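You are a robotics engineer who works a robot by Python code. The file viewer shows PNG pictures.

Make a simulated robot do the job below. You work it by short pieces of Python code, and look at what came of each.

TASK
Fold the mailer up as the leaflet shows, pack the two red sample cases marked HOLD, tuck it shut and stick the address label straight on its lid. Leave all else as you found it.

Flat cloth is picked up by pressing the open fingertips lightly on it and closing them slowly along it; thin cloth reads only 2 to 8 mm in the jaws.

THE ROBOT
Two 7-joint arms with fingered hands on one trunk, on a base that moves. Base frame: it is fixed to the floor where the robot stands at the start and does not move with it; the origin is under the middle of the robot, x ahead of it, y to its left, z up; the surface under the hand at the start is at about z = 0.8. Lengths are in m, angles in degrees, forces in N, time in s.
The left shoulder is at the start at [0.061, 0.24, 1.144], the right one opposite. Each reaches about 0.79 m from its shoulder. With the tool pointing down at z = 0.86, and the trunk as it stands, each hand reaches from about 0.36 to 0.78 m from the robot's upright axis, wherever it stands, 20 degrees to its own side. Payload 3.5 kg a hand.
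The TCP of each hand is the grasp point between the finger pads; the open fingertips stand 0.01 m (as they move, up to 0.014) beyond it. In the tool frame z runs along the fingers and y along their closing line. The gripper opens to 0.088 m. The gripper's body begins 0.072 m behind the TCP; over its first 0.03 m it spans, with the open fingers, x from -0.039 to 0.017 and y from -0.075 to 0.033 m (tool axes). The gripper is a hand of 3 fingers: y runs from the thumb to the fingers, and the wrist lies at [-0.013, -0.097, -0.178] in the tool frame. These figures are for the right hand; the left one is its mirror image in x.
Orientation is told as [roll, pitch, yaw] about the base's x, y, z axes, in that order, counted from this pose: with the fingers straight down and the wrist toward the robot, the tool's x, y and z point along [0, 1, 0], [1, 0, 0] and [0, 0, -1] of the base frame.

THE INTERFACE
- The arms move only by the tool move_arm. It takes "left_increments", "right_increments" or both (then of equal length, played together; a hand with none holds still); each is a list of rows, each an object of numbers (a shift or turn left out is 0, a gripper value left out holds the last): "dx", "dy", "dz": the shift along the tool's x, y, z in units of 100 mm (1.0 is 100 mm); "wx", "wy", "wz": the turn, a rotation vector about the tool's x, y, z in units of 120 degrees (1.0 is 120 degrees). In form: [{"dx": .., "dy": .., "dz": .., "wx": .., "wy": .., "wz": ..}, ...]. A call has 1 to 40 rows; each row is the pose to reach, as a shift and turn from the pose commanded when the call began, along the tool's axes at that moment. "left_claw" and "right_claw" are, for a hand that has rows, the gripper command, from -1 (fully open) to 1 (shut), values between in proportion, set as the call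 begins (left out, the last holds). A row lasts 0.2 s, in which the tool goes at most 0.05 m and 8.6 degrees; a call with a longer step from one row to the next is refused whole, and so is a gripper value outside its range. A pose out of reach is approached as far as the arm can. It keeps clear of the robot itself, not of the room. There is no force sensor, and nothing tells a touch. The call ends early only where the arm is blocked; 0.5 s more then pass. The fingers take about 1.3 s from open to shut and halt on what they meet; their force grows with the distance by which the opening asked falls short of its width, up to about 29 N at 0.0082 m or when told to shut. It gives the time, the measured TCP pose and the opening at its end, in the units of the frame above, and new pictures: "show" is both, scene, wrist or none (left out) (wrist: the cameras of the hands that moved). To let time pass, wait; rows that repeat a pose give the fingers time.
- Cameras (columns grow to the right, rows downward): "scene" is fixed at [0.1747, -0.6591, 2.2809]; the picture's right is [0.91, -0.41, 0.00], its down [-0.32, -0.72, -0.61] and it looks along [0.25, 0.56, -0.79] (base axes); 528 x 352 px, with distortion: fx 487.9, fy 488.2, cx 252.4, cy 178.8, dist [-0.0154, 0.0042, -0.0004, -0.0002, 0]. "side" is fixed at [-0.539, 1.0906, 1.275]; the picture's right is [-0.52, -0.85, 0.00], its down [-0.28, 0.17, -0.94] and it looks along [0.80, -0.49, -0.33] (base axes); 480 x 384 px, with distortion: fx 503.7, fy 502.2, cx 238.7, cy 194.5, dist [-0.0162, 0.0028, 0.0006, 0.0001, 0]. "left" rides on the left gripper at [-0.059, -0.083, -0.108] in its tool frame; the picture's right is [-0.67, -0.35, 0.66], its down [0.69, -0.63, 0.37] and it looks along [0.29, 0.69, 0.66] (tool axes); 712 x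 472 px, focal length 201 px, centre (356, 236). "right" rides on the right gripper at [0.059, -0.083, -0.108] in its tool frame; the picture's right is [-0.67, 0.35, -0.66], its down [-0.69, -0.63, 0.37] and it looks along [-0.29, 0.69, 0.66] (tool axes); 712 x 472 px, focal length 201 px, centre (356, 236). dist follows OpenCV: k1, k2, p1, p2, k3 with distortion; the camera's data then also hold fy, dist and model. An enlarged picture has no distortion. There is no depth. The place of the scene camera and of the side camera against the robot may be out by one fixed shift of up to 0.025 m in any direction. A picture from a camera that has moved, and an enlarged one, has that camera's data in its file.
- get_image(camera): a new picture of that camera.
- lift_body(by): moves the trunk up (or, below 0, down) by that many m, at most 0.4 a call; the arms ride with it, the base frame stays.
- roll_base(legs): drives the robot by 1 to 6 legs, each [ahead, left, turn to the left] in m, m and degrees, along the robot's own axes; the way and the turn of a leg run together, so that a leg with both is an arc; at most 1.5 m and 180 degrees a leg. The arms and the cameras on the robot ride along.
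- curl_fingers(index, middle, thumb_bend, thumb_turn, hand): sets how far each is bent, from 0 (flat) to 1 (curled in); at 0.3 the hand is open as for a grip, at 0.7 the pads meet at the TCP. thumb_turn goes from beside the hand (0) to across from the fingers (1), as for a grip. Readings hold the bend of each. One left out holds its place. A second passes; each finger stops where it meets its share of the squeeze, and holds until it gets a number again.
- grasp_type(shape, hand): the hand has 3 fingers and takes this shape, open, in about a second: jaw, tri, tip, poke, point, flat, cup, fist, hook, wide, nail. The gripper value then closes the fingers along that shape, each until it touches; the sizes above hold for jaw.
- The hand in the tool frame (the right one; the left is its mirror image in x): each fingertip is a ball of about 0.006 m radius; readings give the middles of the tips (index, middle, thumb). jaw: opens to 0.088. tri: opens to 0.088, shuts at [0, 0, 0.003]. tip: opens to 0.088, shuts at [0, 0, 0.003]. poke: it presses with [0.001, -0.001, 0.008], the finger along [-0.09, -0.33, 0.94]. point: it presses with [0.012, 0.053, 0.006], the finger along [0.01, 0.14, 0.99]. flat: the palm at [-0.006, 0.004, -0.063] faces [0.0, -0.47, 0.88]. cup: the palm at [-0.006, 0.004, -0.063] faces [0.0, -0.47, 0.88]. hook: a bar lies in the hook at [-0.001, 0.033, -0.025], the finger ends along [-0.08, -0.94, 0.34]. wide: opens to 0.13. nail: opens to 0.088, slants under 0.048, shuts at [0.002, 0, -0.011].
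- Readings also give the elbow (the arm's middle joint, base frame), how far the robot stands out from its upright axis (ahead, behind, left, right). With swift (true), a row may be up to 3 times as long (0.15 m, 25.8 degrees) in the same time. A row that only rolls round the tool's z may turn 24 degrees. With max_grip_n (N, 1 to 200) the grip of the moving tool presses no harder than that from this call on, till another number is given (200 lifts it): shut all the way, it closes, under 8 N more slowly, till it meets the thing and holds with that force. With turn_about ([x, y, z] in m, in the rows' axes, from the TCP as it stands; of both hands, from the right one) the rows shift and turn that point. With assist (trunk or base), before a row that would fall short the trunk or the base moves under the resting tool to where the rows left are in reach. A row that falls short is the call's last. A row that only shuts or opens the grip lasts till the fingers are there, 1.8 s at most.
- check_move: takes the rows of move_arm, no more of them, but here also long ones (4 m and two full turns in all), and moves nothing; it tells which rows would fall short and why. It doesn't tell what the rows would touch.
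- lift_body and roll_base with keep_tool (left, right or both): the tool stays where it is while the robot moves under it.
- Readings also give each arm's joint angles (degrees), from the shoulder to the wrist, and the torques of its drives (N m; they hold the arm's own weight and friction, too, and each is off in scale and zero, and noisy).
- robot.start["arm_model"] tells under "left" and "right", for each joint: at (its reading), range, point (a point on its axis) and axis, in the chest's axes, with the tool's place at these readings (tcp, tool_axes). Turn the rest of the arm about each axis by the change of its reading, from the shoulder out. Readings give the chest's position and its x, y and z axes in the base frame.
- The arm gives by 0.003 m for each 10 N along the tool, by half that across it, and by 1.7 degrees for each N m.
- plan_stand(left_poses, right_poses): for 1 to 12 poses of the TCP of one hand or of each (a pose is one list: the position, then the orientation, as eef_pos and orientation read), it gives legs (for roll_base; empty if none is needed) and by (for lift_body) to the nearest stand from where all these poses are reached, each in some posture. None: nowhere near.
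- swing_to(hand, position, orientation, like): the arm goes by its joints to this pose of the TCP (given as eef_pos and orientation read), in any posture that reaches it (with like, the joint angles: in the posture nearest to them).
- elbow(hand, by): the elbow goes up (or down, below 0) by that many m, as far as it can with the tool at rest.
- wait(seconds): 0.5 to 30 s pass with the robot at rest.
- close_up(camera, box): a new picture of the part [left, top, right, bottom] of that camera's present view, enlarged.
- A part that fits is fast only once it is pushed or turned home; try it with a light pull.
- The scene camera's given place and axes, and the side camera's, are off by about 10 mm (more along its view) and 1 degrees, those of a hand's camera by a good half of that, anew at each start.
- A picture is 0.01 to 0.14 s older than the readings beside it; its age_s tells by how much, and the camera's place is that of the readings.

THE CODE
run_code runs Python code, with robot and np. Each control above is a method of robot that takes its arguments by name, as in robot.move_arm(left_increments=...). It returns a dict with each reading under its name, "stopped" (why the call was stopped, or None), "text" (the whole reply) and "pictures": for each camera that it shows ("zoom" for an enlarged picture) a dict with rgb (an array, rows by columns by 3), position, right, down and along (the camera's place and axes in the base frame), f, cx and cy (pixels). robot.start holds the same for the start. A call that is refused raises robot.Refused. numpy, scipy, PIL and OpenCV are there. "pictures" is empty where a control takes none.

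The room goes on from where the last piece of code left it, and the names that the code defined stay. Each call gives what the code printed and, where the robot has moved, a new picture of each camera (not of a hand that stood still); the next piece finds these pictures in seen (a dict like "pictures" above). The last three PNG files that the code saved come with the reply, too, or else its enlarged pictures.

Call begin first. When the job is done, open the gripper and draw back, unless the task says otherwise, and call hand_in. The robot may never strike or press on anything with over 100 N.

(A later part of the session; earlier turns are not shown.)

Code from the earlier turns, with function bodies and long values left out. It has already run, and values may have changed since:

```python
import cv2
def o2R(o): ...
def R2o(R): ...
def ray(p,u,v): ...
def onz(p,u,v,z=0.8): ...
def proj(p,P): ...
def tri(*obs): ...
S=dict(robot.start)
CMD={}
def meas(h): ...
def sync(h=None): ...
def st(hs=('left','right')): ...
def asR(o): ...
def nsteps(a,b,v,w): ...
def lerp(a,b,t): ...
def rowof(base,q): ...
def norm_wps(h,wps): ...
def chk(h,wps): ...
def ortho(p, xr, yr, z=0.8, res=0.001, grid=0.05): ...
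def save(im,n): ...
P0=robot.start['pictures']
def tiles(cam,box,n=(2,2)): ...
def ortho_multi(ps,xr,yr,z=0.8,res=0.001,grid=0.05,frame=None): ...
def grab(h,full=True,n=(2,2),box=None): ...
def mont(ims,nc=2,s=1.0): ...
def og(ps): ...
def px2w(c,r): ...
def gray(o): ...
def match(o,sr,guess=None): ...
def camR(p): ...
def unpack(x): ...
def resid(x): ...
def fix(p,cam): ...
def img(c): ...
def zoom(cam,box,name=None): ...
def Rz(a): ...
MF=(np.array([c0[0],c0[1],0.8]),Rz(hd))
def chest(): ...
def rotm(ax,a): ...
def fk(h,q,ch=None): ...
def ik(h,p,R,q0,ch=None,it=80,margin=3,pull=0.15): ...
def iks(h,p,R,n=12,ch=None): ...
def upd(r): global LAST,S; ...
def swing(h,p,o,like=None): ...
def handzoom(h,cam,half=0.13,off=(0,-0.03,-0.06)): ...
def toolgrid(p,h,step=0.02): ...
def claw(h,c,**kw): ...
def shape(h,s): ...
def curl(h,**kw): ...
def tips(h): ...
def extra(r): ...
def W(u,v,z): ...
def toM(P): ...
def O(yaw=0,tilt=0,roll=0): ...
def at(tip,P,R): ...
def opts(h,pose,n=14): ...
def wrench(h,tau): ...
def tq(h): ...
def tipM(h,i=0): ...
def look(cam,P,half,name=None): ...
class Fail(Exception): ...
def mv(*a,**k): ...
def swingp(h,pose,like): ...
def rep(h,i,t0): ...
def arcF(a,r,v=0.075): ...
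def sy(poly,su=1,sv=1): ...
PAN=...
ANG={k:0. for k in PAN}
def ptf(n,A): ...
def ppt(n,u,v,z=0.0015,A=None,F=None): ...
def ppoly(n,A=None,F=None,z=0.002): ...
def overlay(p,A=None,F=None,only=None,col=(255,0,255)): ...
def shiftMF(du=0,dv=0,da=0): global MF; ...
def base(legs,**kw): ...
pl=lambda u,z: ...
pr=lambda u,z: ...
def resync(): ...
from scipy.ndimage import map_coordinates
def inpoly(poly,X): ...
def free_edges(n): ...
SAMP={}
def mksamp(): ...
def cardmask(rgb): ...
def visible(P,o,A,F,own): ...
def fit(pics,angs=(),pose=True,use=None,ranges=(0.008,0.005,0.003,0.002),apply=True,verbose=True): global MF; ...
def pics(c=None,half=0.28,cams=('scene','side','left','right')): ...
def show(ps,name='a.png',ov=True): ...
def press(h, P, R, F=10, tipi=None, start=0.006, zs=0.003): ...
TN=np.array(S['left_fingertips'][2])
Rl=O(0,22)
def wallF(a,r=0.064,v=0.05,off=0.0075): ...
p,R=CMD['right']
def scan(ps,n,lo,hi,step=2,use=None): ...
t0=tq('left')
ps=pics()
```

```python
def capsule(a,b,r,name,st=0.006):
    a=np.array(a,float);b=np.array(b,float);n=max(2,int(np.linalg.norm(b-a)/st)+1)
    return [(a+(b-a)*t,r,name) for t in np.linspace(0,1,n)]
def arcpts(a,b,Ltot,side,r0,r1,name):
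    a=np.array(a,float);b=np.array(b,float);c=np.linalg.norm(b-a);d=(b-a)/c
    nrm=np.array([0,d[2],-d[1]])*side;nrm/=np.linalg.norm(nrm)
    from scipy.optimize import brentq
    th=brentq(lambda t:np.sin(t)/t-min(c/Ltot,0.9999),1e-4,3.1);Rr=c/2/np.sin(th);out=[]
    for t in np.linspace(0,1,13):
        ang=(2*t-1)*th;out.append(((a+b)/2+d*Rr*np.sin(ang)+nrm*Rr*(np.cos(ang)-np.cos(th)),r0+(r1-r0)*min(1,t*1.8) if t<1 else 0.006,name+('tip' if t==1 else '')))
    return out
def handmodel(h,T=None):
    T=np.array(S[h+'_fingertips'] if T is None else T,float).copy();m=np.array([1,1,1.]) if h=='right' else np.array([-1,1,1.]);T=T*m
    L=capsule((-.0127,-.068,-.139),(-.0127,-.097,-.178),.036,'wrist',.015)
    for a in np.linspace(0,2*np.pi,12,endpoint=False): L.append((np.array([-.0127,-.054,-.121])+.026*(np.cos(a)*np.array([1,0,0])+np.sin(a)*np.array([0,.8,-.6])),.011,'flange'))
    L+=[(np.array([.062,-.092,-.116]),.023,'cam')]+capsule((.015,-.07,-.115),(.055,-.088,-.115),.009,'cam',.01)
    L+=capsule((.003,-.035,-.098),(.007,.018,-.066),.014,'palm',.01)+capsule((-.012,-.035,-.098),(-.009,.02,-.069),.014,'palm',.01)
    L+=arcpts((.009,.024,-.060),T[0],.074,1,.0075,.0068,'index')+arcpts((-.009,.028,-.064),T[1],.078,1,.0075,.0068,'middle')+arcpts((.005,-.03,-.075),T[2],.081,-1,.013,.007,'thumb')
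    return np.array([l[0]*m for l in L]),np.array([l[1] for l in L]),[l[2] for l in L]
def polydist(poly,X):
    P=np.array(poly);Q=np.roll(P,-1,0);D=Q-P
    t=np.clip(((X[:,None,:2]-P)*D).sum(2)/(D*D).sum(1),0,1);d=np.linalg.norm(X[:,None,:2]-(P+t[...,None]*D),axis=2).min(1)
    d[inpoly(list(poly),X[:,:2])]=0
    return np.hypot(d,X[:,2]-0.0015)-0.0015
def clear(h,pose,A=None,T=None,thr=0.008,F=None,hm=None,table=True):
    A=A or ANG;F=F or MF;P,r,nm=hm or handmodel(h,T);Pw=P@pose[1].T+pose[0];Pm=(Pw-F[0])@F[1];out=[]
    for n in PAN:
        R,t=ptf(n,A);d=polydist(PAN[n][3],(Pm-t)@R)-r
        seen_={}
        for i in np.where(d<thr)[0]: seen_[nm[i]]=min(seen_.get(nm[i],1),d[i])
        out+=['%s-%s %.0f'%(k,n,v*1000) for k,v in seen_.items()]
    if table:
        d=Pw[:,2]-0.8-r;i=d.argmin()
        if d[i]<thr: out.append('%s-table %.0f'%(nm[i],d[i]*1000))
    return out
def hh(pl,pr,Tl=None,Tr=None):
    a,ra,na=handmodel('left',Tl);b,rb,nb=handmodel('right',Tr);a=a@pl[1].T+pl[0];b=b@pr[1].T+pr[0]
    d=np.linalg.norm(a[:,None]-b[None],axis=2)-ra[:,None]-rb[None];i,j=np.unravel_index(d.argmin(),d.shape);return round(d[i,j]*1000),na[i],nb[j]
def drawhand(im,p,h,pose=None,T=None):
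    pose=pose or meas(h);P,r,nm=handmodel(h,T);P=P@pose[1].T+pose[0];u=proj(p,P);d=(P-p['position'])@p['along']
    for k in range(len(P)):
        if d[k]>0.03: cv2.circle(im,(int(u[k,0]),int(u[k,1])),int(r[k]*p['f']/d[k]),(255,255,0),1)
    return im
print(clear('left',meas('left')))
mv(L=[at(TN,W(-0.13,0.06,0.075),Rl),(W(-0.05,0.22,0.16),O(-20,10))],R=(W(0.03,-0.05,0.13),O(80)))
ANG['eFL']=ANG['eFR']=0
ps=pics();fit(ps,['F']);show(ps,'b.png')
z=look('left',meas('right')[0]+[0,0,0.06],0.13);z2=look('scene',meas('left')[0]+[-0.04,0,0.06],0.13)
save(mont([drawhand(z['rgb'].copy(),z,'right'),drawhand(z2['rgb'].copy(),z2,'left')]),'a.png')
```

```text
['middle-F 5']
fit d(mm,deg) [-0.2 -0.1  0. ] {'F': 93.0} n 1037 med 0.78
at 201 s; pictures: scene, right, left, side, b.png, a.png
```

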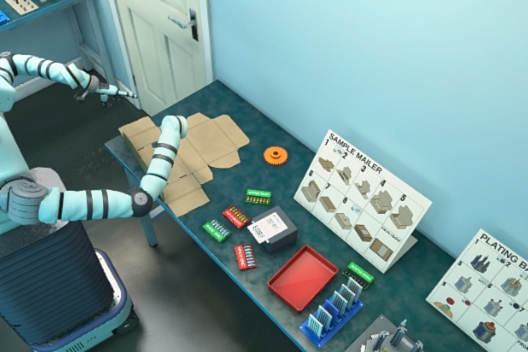

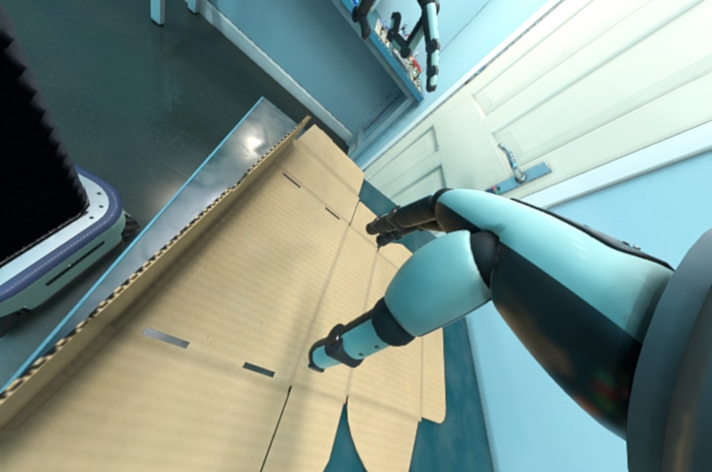

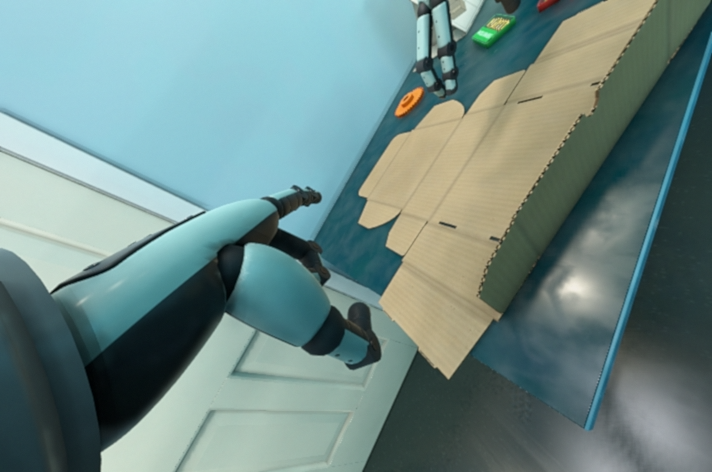

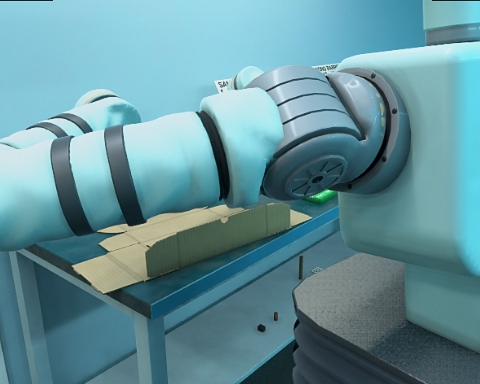

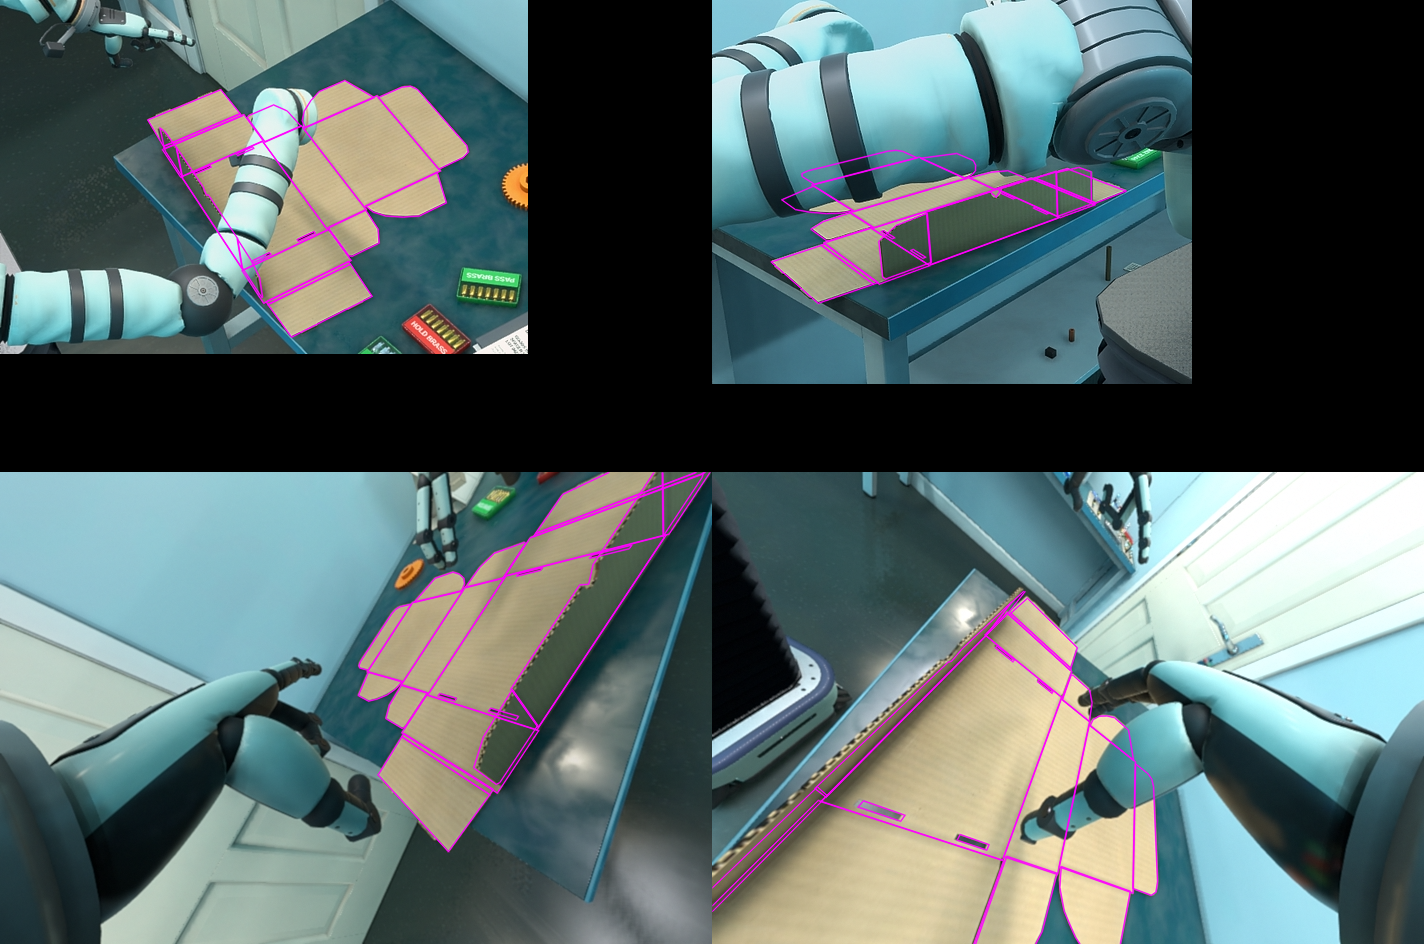

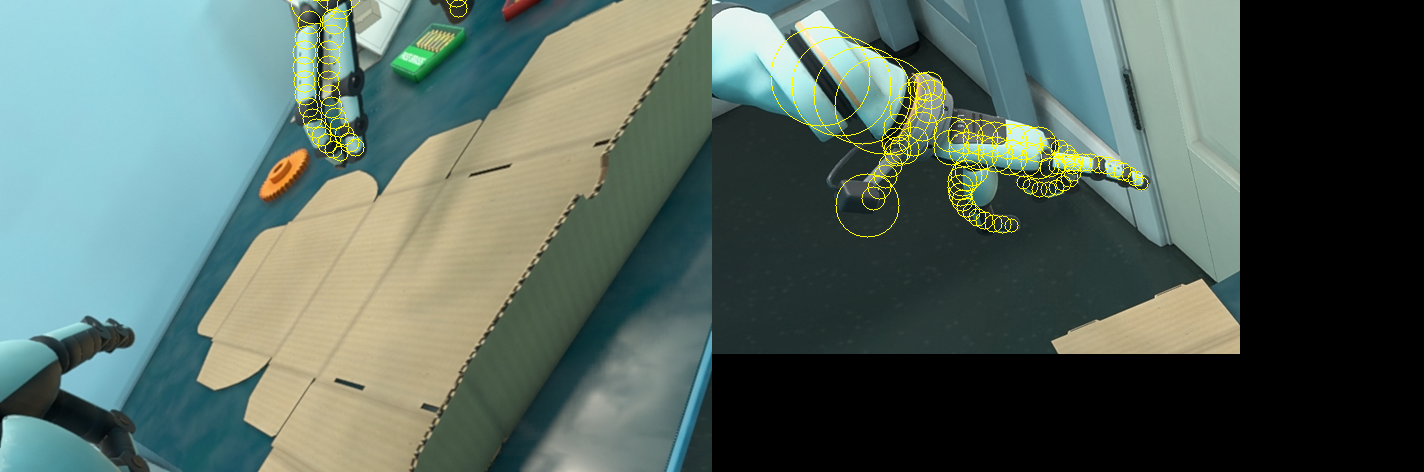

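```python
M0=(MF[0].copy(),MF[1].copy())   # frame before turning
def Wm(F,u,v,z): return F[0]+F[1]@np.array([u,v,z],float)
TABLE=[Wm(M0,-0.150,0.221,0),Wm(M0,-0.063,-0.30,0),Wm(M0,0.35,0.302,0)]
_tx=(TABLE[2]-TABLE[0])/np.linalg.norm(TABLE[2]-TABLE[0]);print(TABLE,np.degrees(np.arctan2(_tx[1],_tx[0])))
TF=(TABLE[0],Rz(18.4))
def toT(P): return (np.asarray(P)-TF[0])@TF[1]
g=(W(-0.073,-0.04,0.05),O(0,0))
up=(g[0]+[0,0,0.06],g[1])
def rotpose(pose,c,da,d=(0,0,0)): return (c+Rz(da)@(pose[0]-c)+np.array(d),Rz(da)@pose[1])
g2=rotpose(g,MF[0],45,MF[1]@[0.025,0.01,0])
chk('right',[up,g,g2])
mv(R=up,rc=-0.1); sync('right'); mv(R=g,v=0.02); st(['right'])
print(clear('right',meas('right')))
claw('right',1,max_grip_n=15); st(['right']); print(toM(tips('right')))
show(pics(),ov=False)
```

```text
[array([0.1796, 0.8315, 0.8   ]), array([0.3468, 0.3304, 0.8   ]), array([0.6609, 0.9894, 0.8   ])] 18.171853394352596
every row is in reach
right fingertips at the last pose, as now bent (base frame): [[0.398, 0.609, 0.848], [0.41, 0.602, 0.847], [0.345, 0.526, 0.848]]
right p [0.2952 0.5864 0.8509] o [0.1, 0.2, 9.2] w 0.0481 err(mm) [-1.1  0.7  0.9] rot [0.1 0.2 0.2] q [59.9, 33.8, -62.0, 112.5, 62.3, -113.3, 117.3]
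[]
right p [0.2956 0.5864 0.8504] o [0.1, 0.2, 9.2] w 0.0004 err(mm) [-0.7  0.7  0.4] rot [0.1 0.2 0.2] q [59.9, 33.8, -62.0, 112.4, 62.2, -113.1, 117.2]
[[-0.0715 -0.0337  0.0477]
 [-0.0706 -0.0481  0.0485]
 [-0.0818 -0.0394  0.0484]]
at 207 s; pictures: scene, right, side, a.png
```

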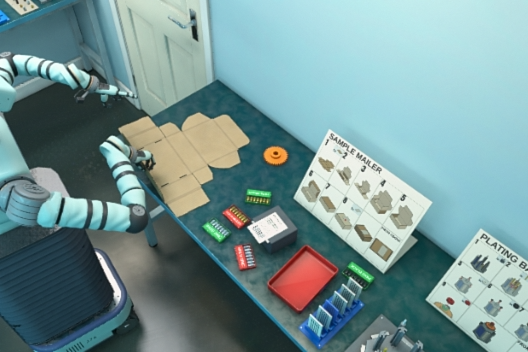

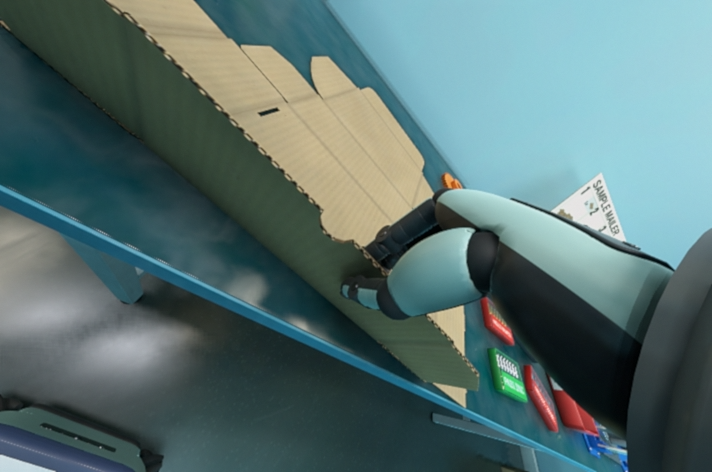

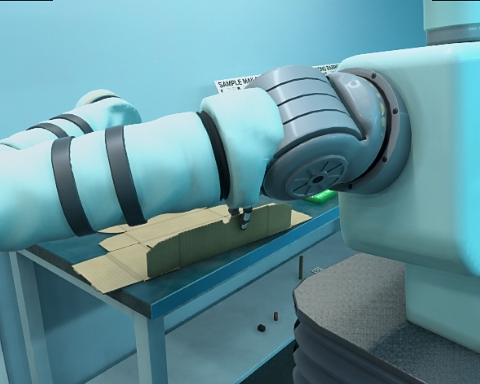

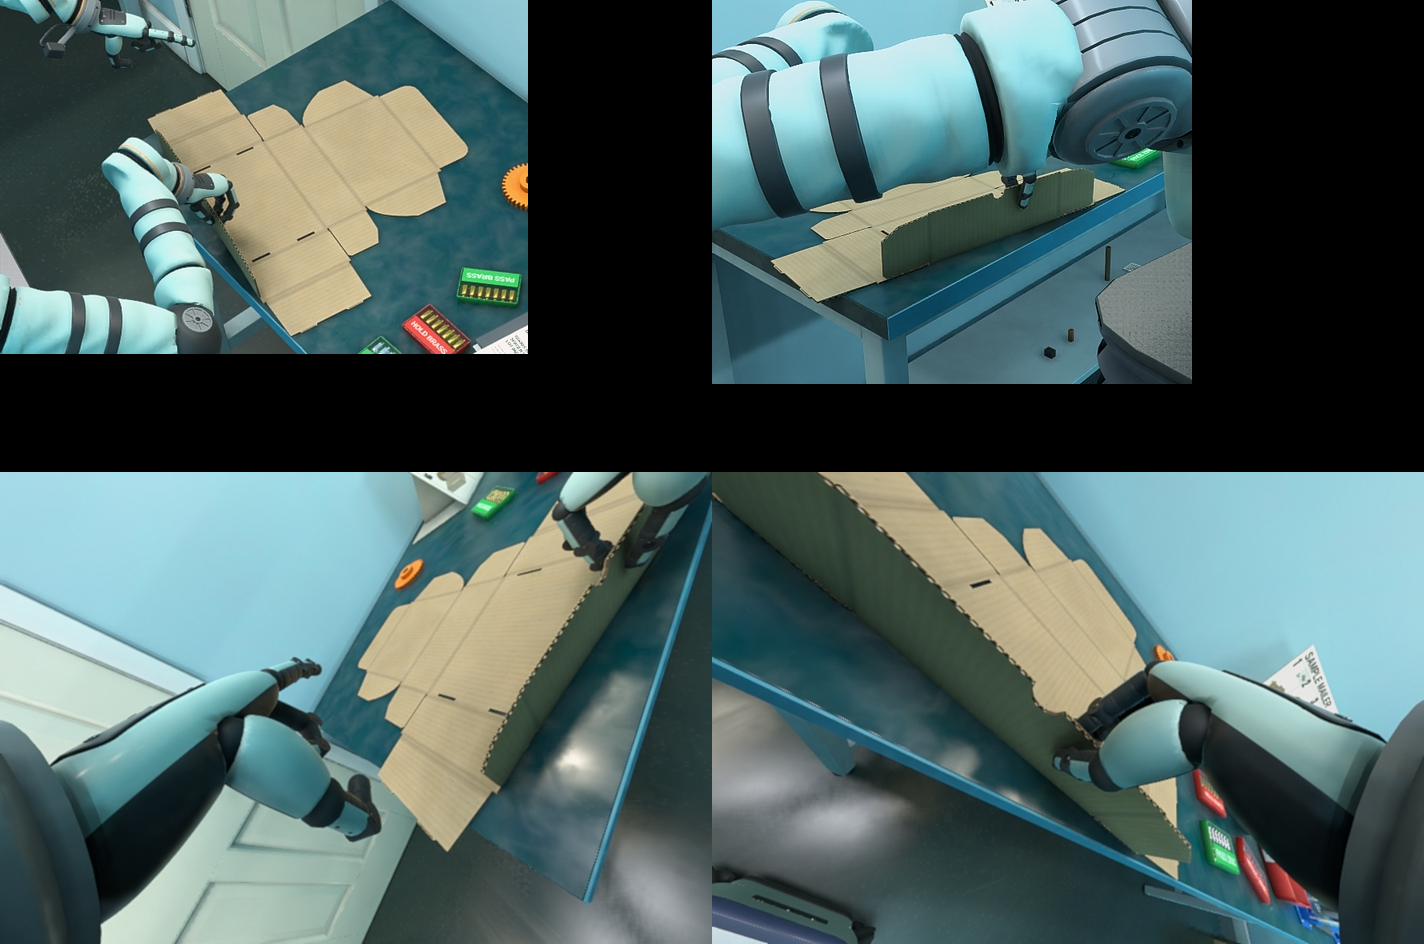

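```python
def turnblank(h,da,d,c=None,n=9,v=0.008,w=2.5):
    global MF
    g=CMD[h];c=MF[0] if c is None else c;d=np.array(d)
    wp=[rotpose(g,c,da*t,d*t) for t in np.linspace(0,1,n+1)[1:]]
    mv(**{'L' if h=='left' else 'R':wp},v=v,w=w)
    MF=rotpose(MF,c,da,d)
turnblank('right',45,MF[1]@[0.025,0.01,0]); st(['right'])
ps=pics();fit(ps,['F'],ranges=(0.025,0.015,0.008,0.004,0.002));show(ps)
```

```text
right p [0.3729 0.5675 0.8486] o [0.1, 0.1, 53.7] w 0.0 err(mm) [-1.9 -0.3 -1.4] rot [-0.   0.1 -0.3] q [64.2, 45.3, -60.9, 94.8, 75.3, -61.5, 35.8]
fit d(mm,deg) [10.7 32.9 -0.1] {'F': 84.6} n 205 med 1.92
at 212 s; pictures: scene, right, side, a.png
```

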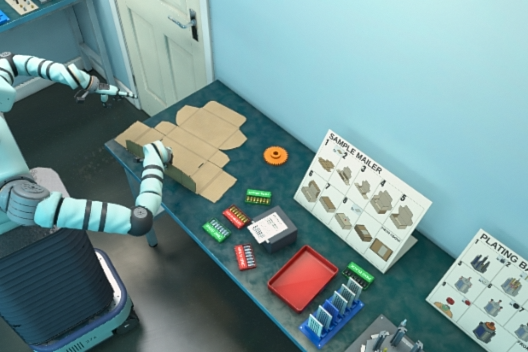

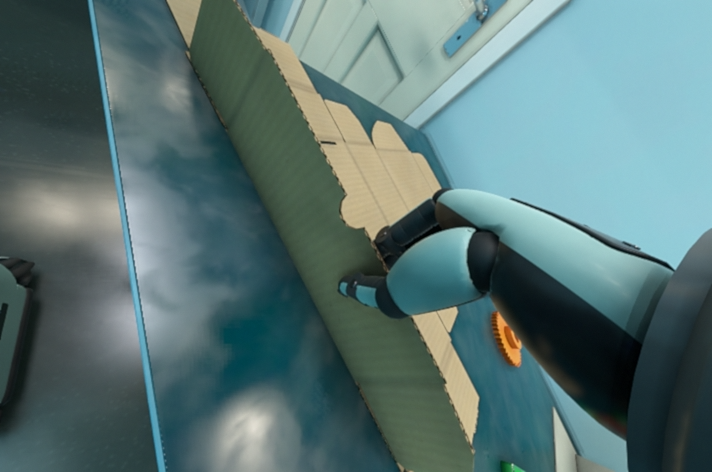

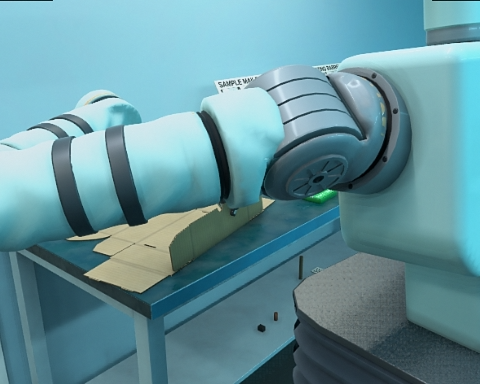

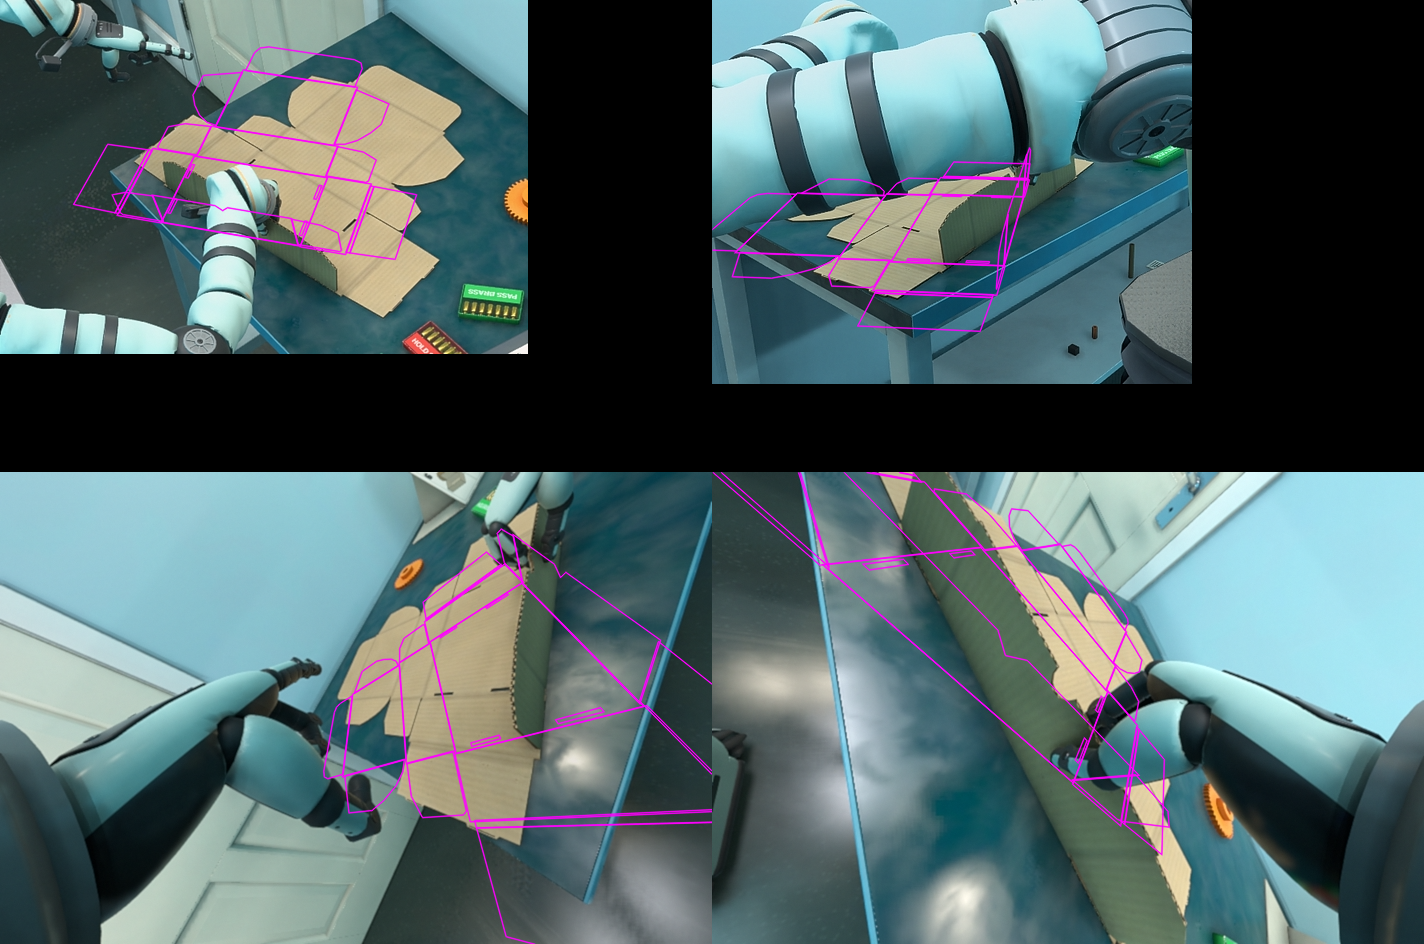

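```python
from scipy.optimize import minimize
def sil(p,A,F,sc=0.5):
    H,Wd=p['rgb'].shape[:2];im=np.zeros((int(H*sc),int(Wd*sc)),np.uint8)
    for n in PAN:
        P=ppoly(n,A,F)
        if (((P-p['position'])@p['along'])>0.02).all(): cv2.fillPoly(im,[(proj(p,P)*sc*16).astype(np.int32)],255,cv2.LINE_AA,4)
    return im/255.
def coarse(p,F0=None,starts=((0,0,0),),angs=()):
    global MF
    F0=F0 or MF;rgb=p['rgb'].astype(float);cm=cardmask(p['rgb'])
    tb=((rgb[...,0]<0.75*rgb[...,2])&(rgb[...,2]<130)).astype(np.float32)
    m=cv2.GaussianBlur(cv2.resize(cm-tb,None,fx=.5,fy=.5,interpolation=cv2.INTER_AREA),(0,0),1.5)
    def stt(x):
        A=dict(ANG)
        for k,n in enumerate(angs): A[n]+=x[3+k]*2
        return A,(F0[0]+F0[1]@[x[0]*.004,x[1]*.004,0],F0[1]@Rz(x[2]))
    def cost(x):
        s=sil(p,*stt(x));return -(s*m[:s.shape[0],:s.shape[1]]).sum()
    best=None
    for s in starts:
        x0=np.r_[s[0]/.004,s[1]/.004,s[2],np.zeros(len(angs))];sim=np.vstack([x0,x0+6*np.eye(len(x0))])
        r=minimize(cost,x0,method='Nelder-Mead',options=dict(initial_simplex=sim,xatol=.2,fatol=2))
        if best is None or r.fun<best.fun: best=r
    A,MF=stt(best.x);ANG.update(A);print('coarse',best.x[:2]*.004,best.x[2:],round(best.fun))
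def where(): print('MF',MF[0][:2],'heading',round(np.degrees(np.arctan2(MF[1][1,0],MF[1][0,0])),1),'in table frame',toT(MF[0])[:2])
ANG['F']=92
coarse(ps[0],M0,starts=[(0.06,-0.02,18),(0.04,0,25)]);fit(ps,['F']);where();show(ps)
a=ortho(fix(P0['scene'],'scene'),(0.35,0.9),(0.0,0.55),res=0.001);b=ortho(img('scene'),(0.35,0.9),(0.0,0.55),res=0.001);save(mont([a,b]),'b.png')
```

```text
coarse [ 0.0487 -0.0075] [20.7009] -8742
fit d(mm,deg) [-0.4 -1.9 -0.3] {'F': 96.6} n 998 med 0.7
MF [0.4121 0.6349] heading 29.4 in table frame [ 0.1586 -0.2599]
at 212 s; pictures: a.png, b.png
```

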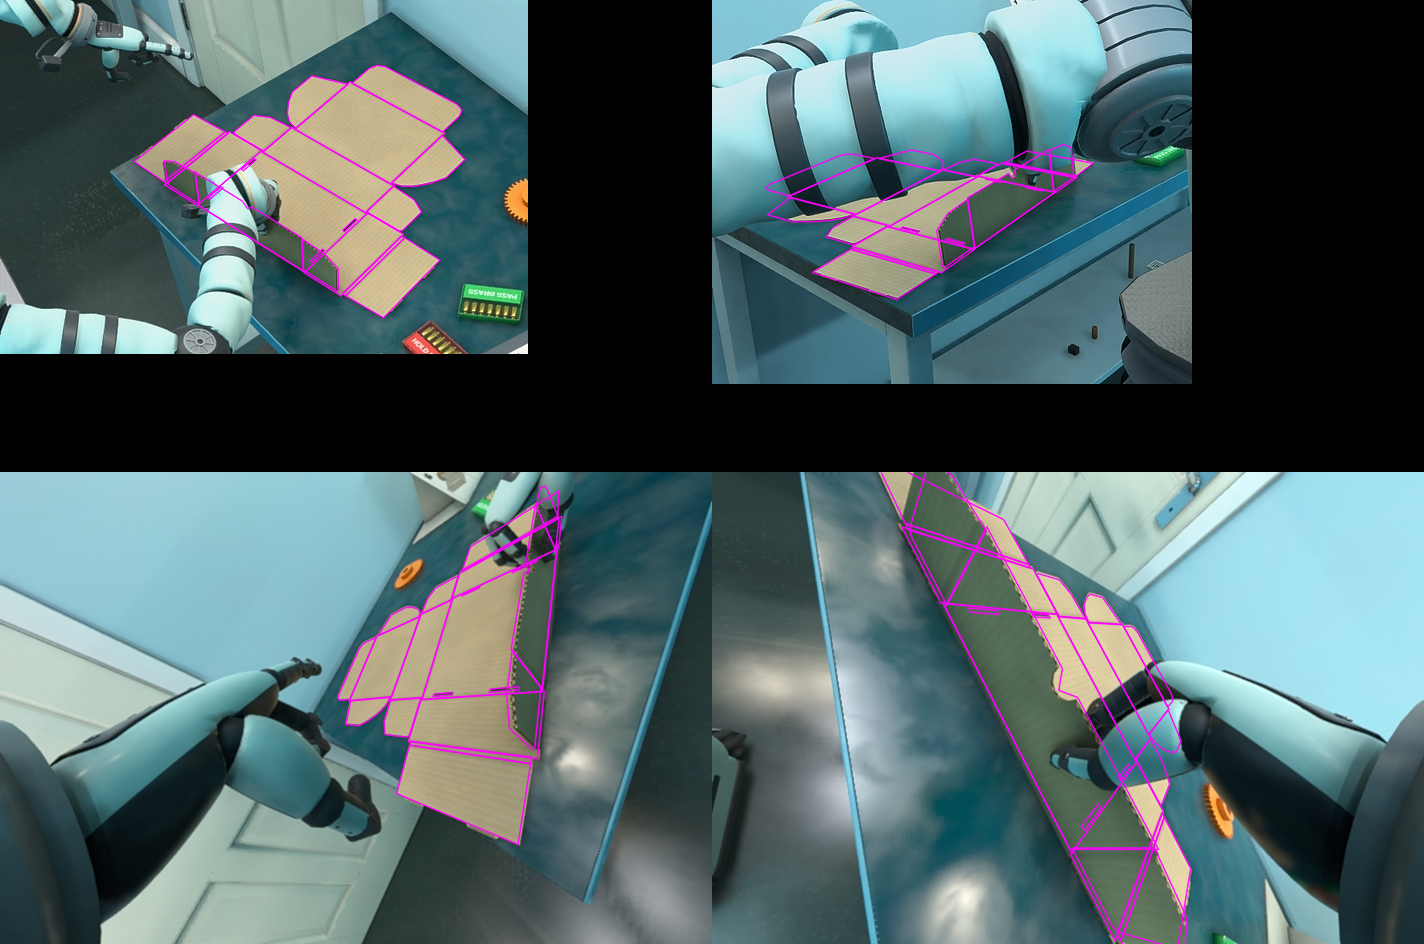

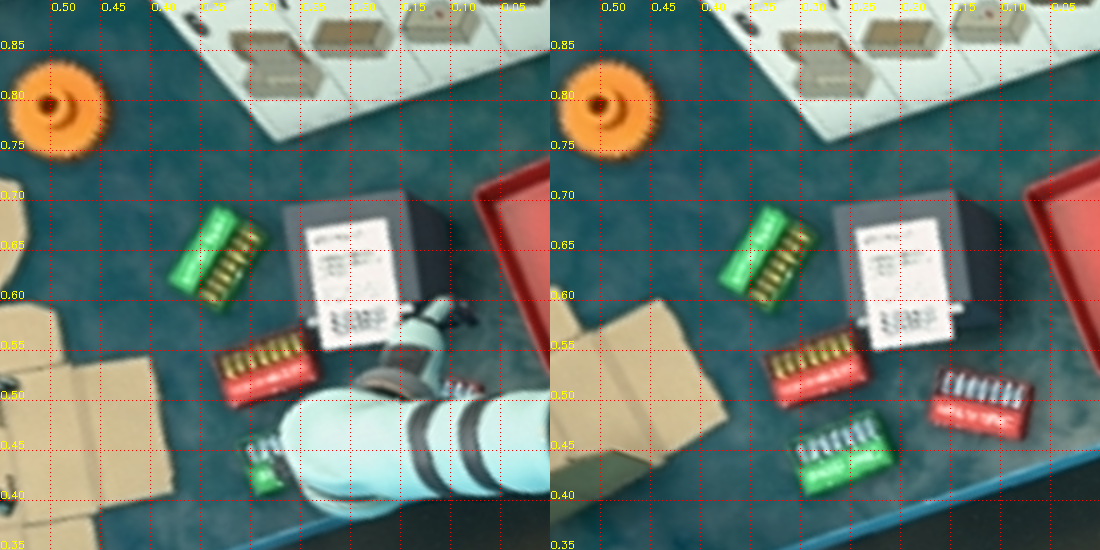

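```python
claw('left',-1);shape('left','point');TL=np.array(S['left_fingertips'][0]);print(TL)
Rl=O(-30,-10)
p0=at(TL,W(0.088,0.208,0.0062),Rl);c=meas('right')[0].copy();c[2]=0.8
print(toT(W(0.088,0.208,0)),clear('left',p0))
wp=[(rotpose((W(0.0765,0.208,0.0062),Rl),c,a)[0],Rl) for a in np.linspace(0,24,9)]
wp=[at(TL,p,R) for p,R in wp];print(toT(wp[-1][0]+Rl@TL),hh(wp[-1],CMD['right']))
mv(L=[(p0[0]+[0,0,0.10],Rl),(p0[0]+[0,0,0.012],Rl)]);sync('left');mv(L=p0,v=0.005);print(tipM('left'))
mv(L=wp,v=0.008)
p,R=CMD['left'];mv(L=[(p+MF[1]@[0.006,0.003,0.002],R),(p+[0.005,0.02,0.10],R)])
MF=rotpose(MF,c,24)
ps=pics();coarse(ps[0]);fit(ps,['F']);where();show(ps);st()
```

```text
[-0.0121  0.054  -0.0012]
[ 0.2052 -0.0389  0.    ] ['indextip-table 0']
[ 0.0762 -0.0267  0.0062] (240, 'cam', 'cam')
[0.0888 0.211  0.0058]
coarse [ 0.0066 -0.0009] [-1.16] -7974
fit d(mm,deg) [-2.3 -3.6 -0.2] {'F': 92.4} n 1010 med 0.71
MF [0.3879 0.6455] heading 52.1 in table frame [ 0.1389 -0.2422]
left p [0.2126 0.8658 0.9151] o [0.2, 10.2, -0.5] w 0.0 err(mm) [0.6 3.  0.7] rot [0.2 0.2 0. ] q [51.8, 76.4, -46.3, 127.1, 86.1, -86.8, 78.7]
right p [0.3735 0.5683 0.8486] o [0.1, 0.1, 53.9] w 0.0 err(mm) [-1.3  0.5 -1.4] rot [-0.   0.1 -0.1] q [64.2, 45.3, -60.9, 94.6, 75.5, -61.4, 35.4]
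at 227 s; pictures: scene, left, side, a.png
```

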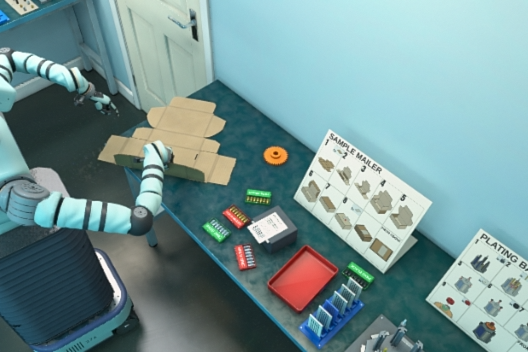

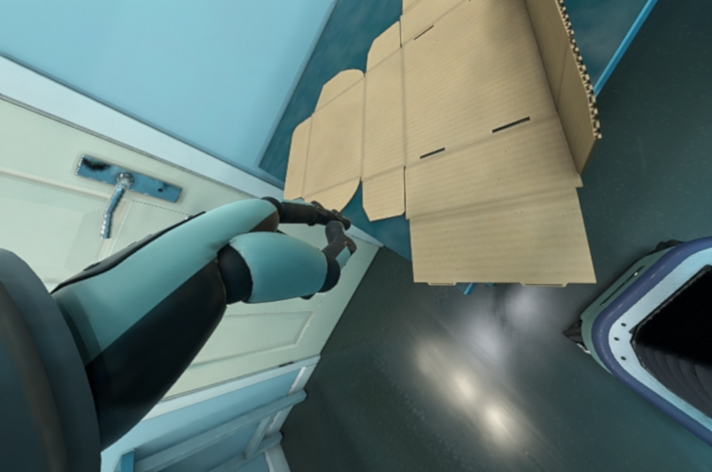

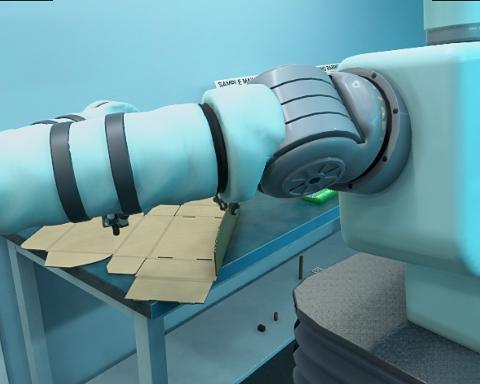

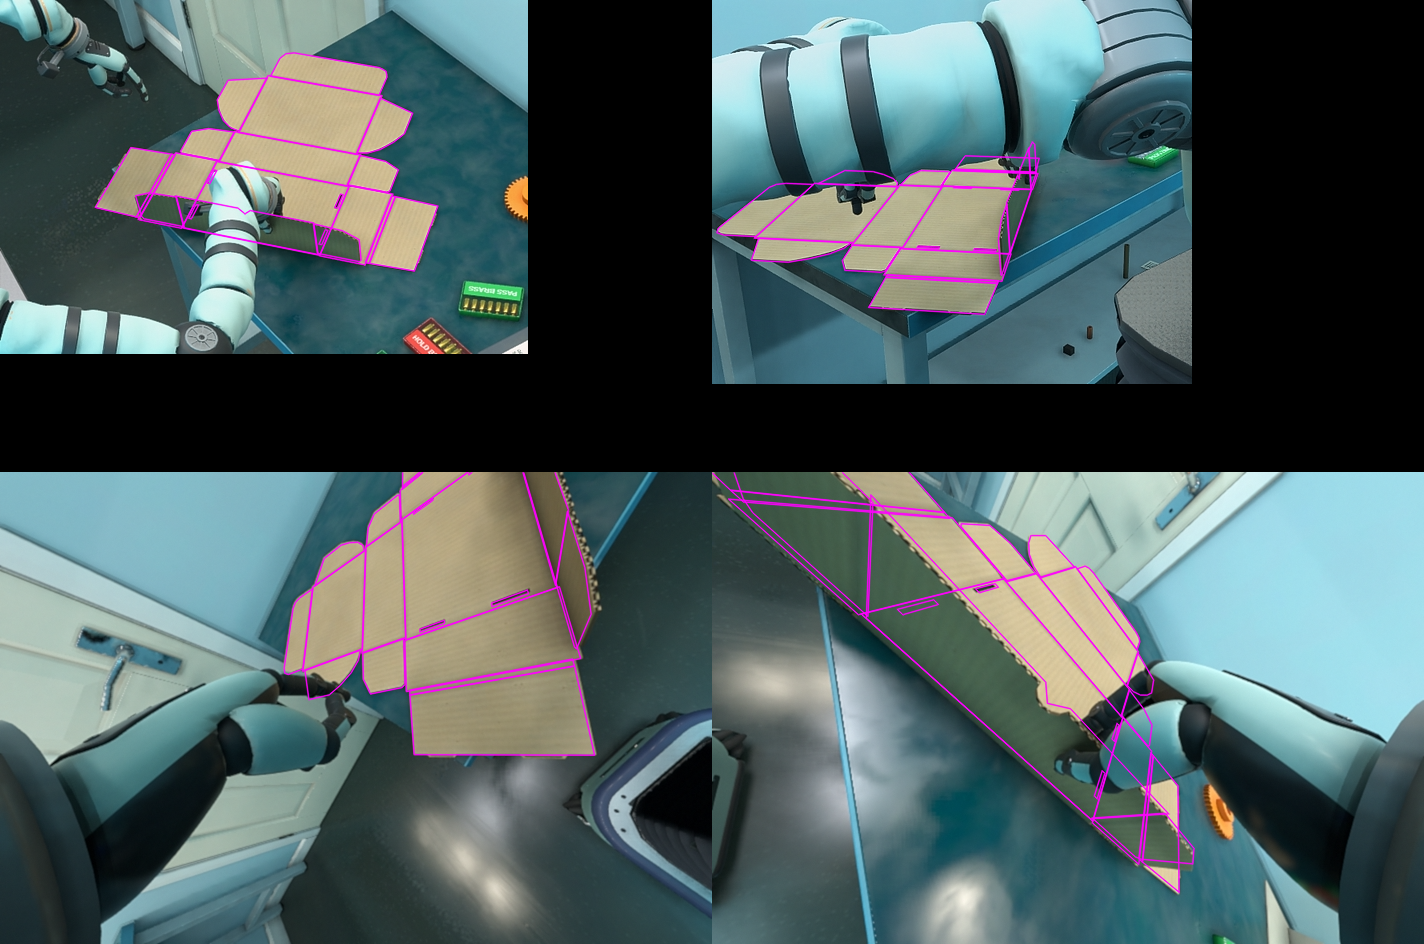

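```python
claw('right',0.1)
p,R=CMD['right'];mv(R=(p+[0,0,0.06],R),v=0.02);claw('right',1)
ps=pics();fit(ps,['F']);where()
print(clear('right',(W(0.012,0.015,0.012),O(15,0)),A={**ANG,'B':105},thr=0.02))
mv(R=(W(0.012,0.015,0.10),O(15,0)))
press('right',(0.012,0.015),O(15,0),20)
shape('left','point');curl('left',index=0,middle=0,thumb_bend=1,thumb_turn=1);curl('left',index=0,middle=0)
print(S['left_fingertips'],S['left_bend']);st()
TL=np.array(S['left_fingertips'][0])
for pt,o in (((0.262,0.14,-0.015),(-110,32)),((0.19,0.08,0.055),(-110,30)),((0.09,0.08,0.085),(-110,20)),((0.035,0.08,0.055),(-110,5))):
    print(pt);opts('left',at(TL,W(*pt),O(*o)),8)
```

```text
fit d(mm,deg) [-0.2  0.3  0. ] {'F': 92.2} n 1054 med 0.7
MF [0.3875 0.6455] heading 52.1 in table frame [ 0.1385 -0.2421]
['index-base 2', 'indextip-base -0', 'middle-base 2', 'middletip-base -0', 'thumb-base 5', 'thumbtip-base -0', 'palm-B 8', 'index-B 12', 'middle-B 4', 'palm-lid 3', 'index-lid 12', 'middle-lid 3', 'middletip-table 3']
press right tips z [0.0099 0.0103 0.0112] F [ -2.2   0.5 -11.8]
[[-0.01, 0.0809, -0.0193], [0.0094, 0.0798, -0.008], [-0.0251, 0.0303, -0.0322]] [0.0, 0.08, 1.0, 0.18]
left p [0.2128 0.8653 0.9145] o [0.2, 10.2, -0.5] w 0.0388 err(mm) [0.8 2.5 0.1] rot [0.2 0.2 0. ] q [51.8, 76.1, -46.4, 126.8, 85.9, -86.8, 78.6]
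right p [0.3845 0.6662 0.812 ] o [-0.3, 0.0, 67.1] w 0.0 err(mm) [1.5 2.  6.7] rot [-0.1 -0.3  0. ] q [68.6, 25.6, -62.0, 69.5, 82.1, -56.3, 10.3]
(0.262, 0.14, -0.015)
(0.19, 0.08, 0.055)
(0.09, 0.08, 0.085)
   [ 66.  59. -76.  75. -41.  40.  87.] margin 69 elbow [0.08 0.52 0.29] wrist [0.19 0.28 0.17]
   [ 40.  36. -16.  74. 111. -77. -39.] margin 53 elbow [0.01 0.51 0.15] wrist [0.19 0.28 0.17]
   [  93.   55. -125.   75. -135.  -41. -115.] margin 22 elbow [0.08 0.46 0.37] wrist [0.19 0.28 0.17]
   [  88.  -10.  116.   75.   18. -130.  -75.] margin 13 elbow [-0.08  0.26  0.27] wrist [0.19 0.28 0.17]
(0.035, 0.08, 0.055)
   [ 46.  48. -40.  89. 102. -66. -19.] margin 55 elbow [0.05 0.53 0.2 ] wrist [0.12 0.25 0.2 ]
   [  36.   22.   -6.   89.   90. -102.  -15.] margin 45 elbow [-0.03  0.48  0.11] wrist [0.12 0.25 0.2 ]
   [  95.   57. -117.   90.  -21.   20.   96.] margin 30 elbow [0.08 0.46 0.39] wrist [0.12 0.25 0.2 ]
   [ 106.   49. -138.   89. -137.  -22. -116.] margin 9 elbow [0.07 0.42 0.42] wrist [0.12 0.25 0.2 ]
at 241 s; pictures: scene, right, left, side, 422_zoom.png, 424_zoom.png
```

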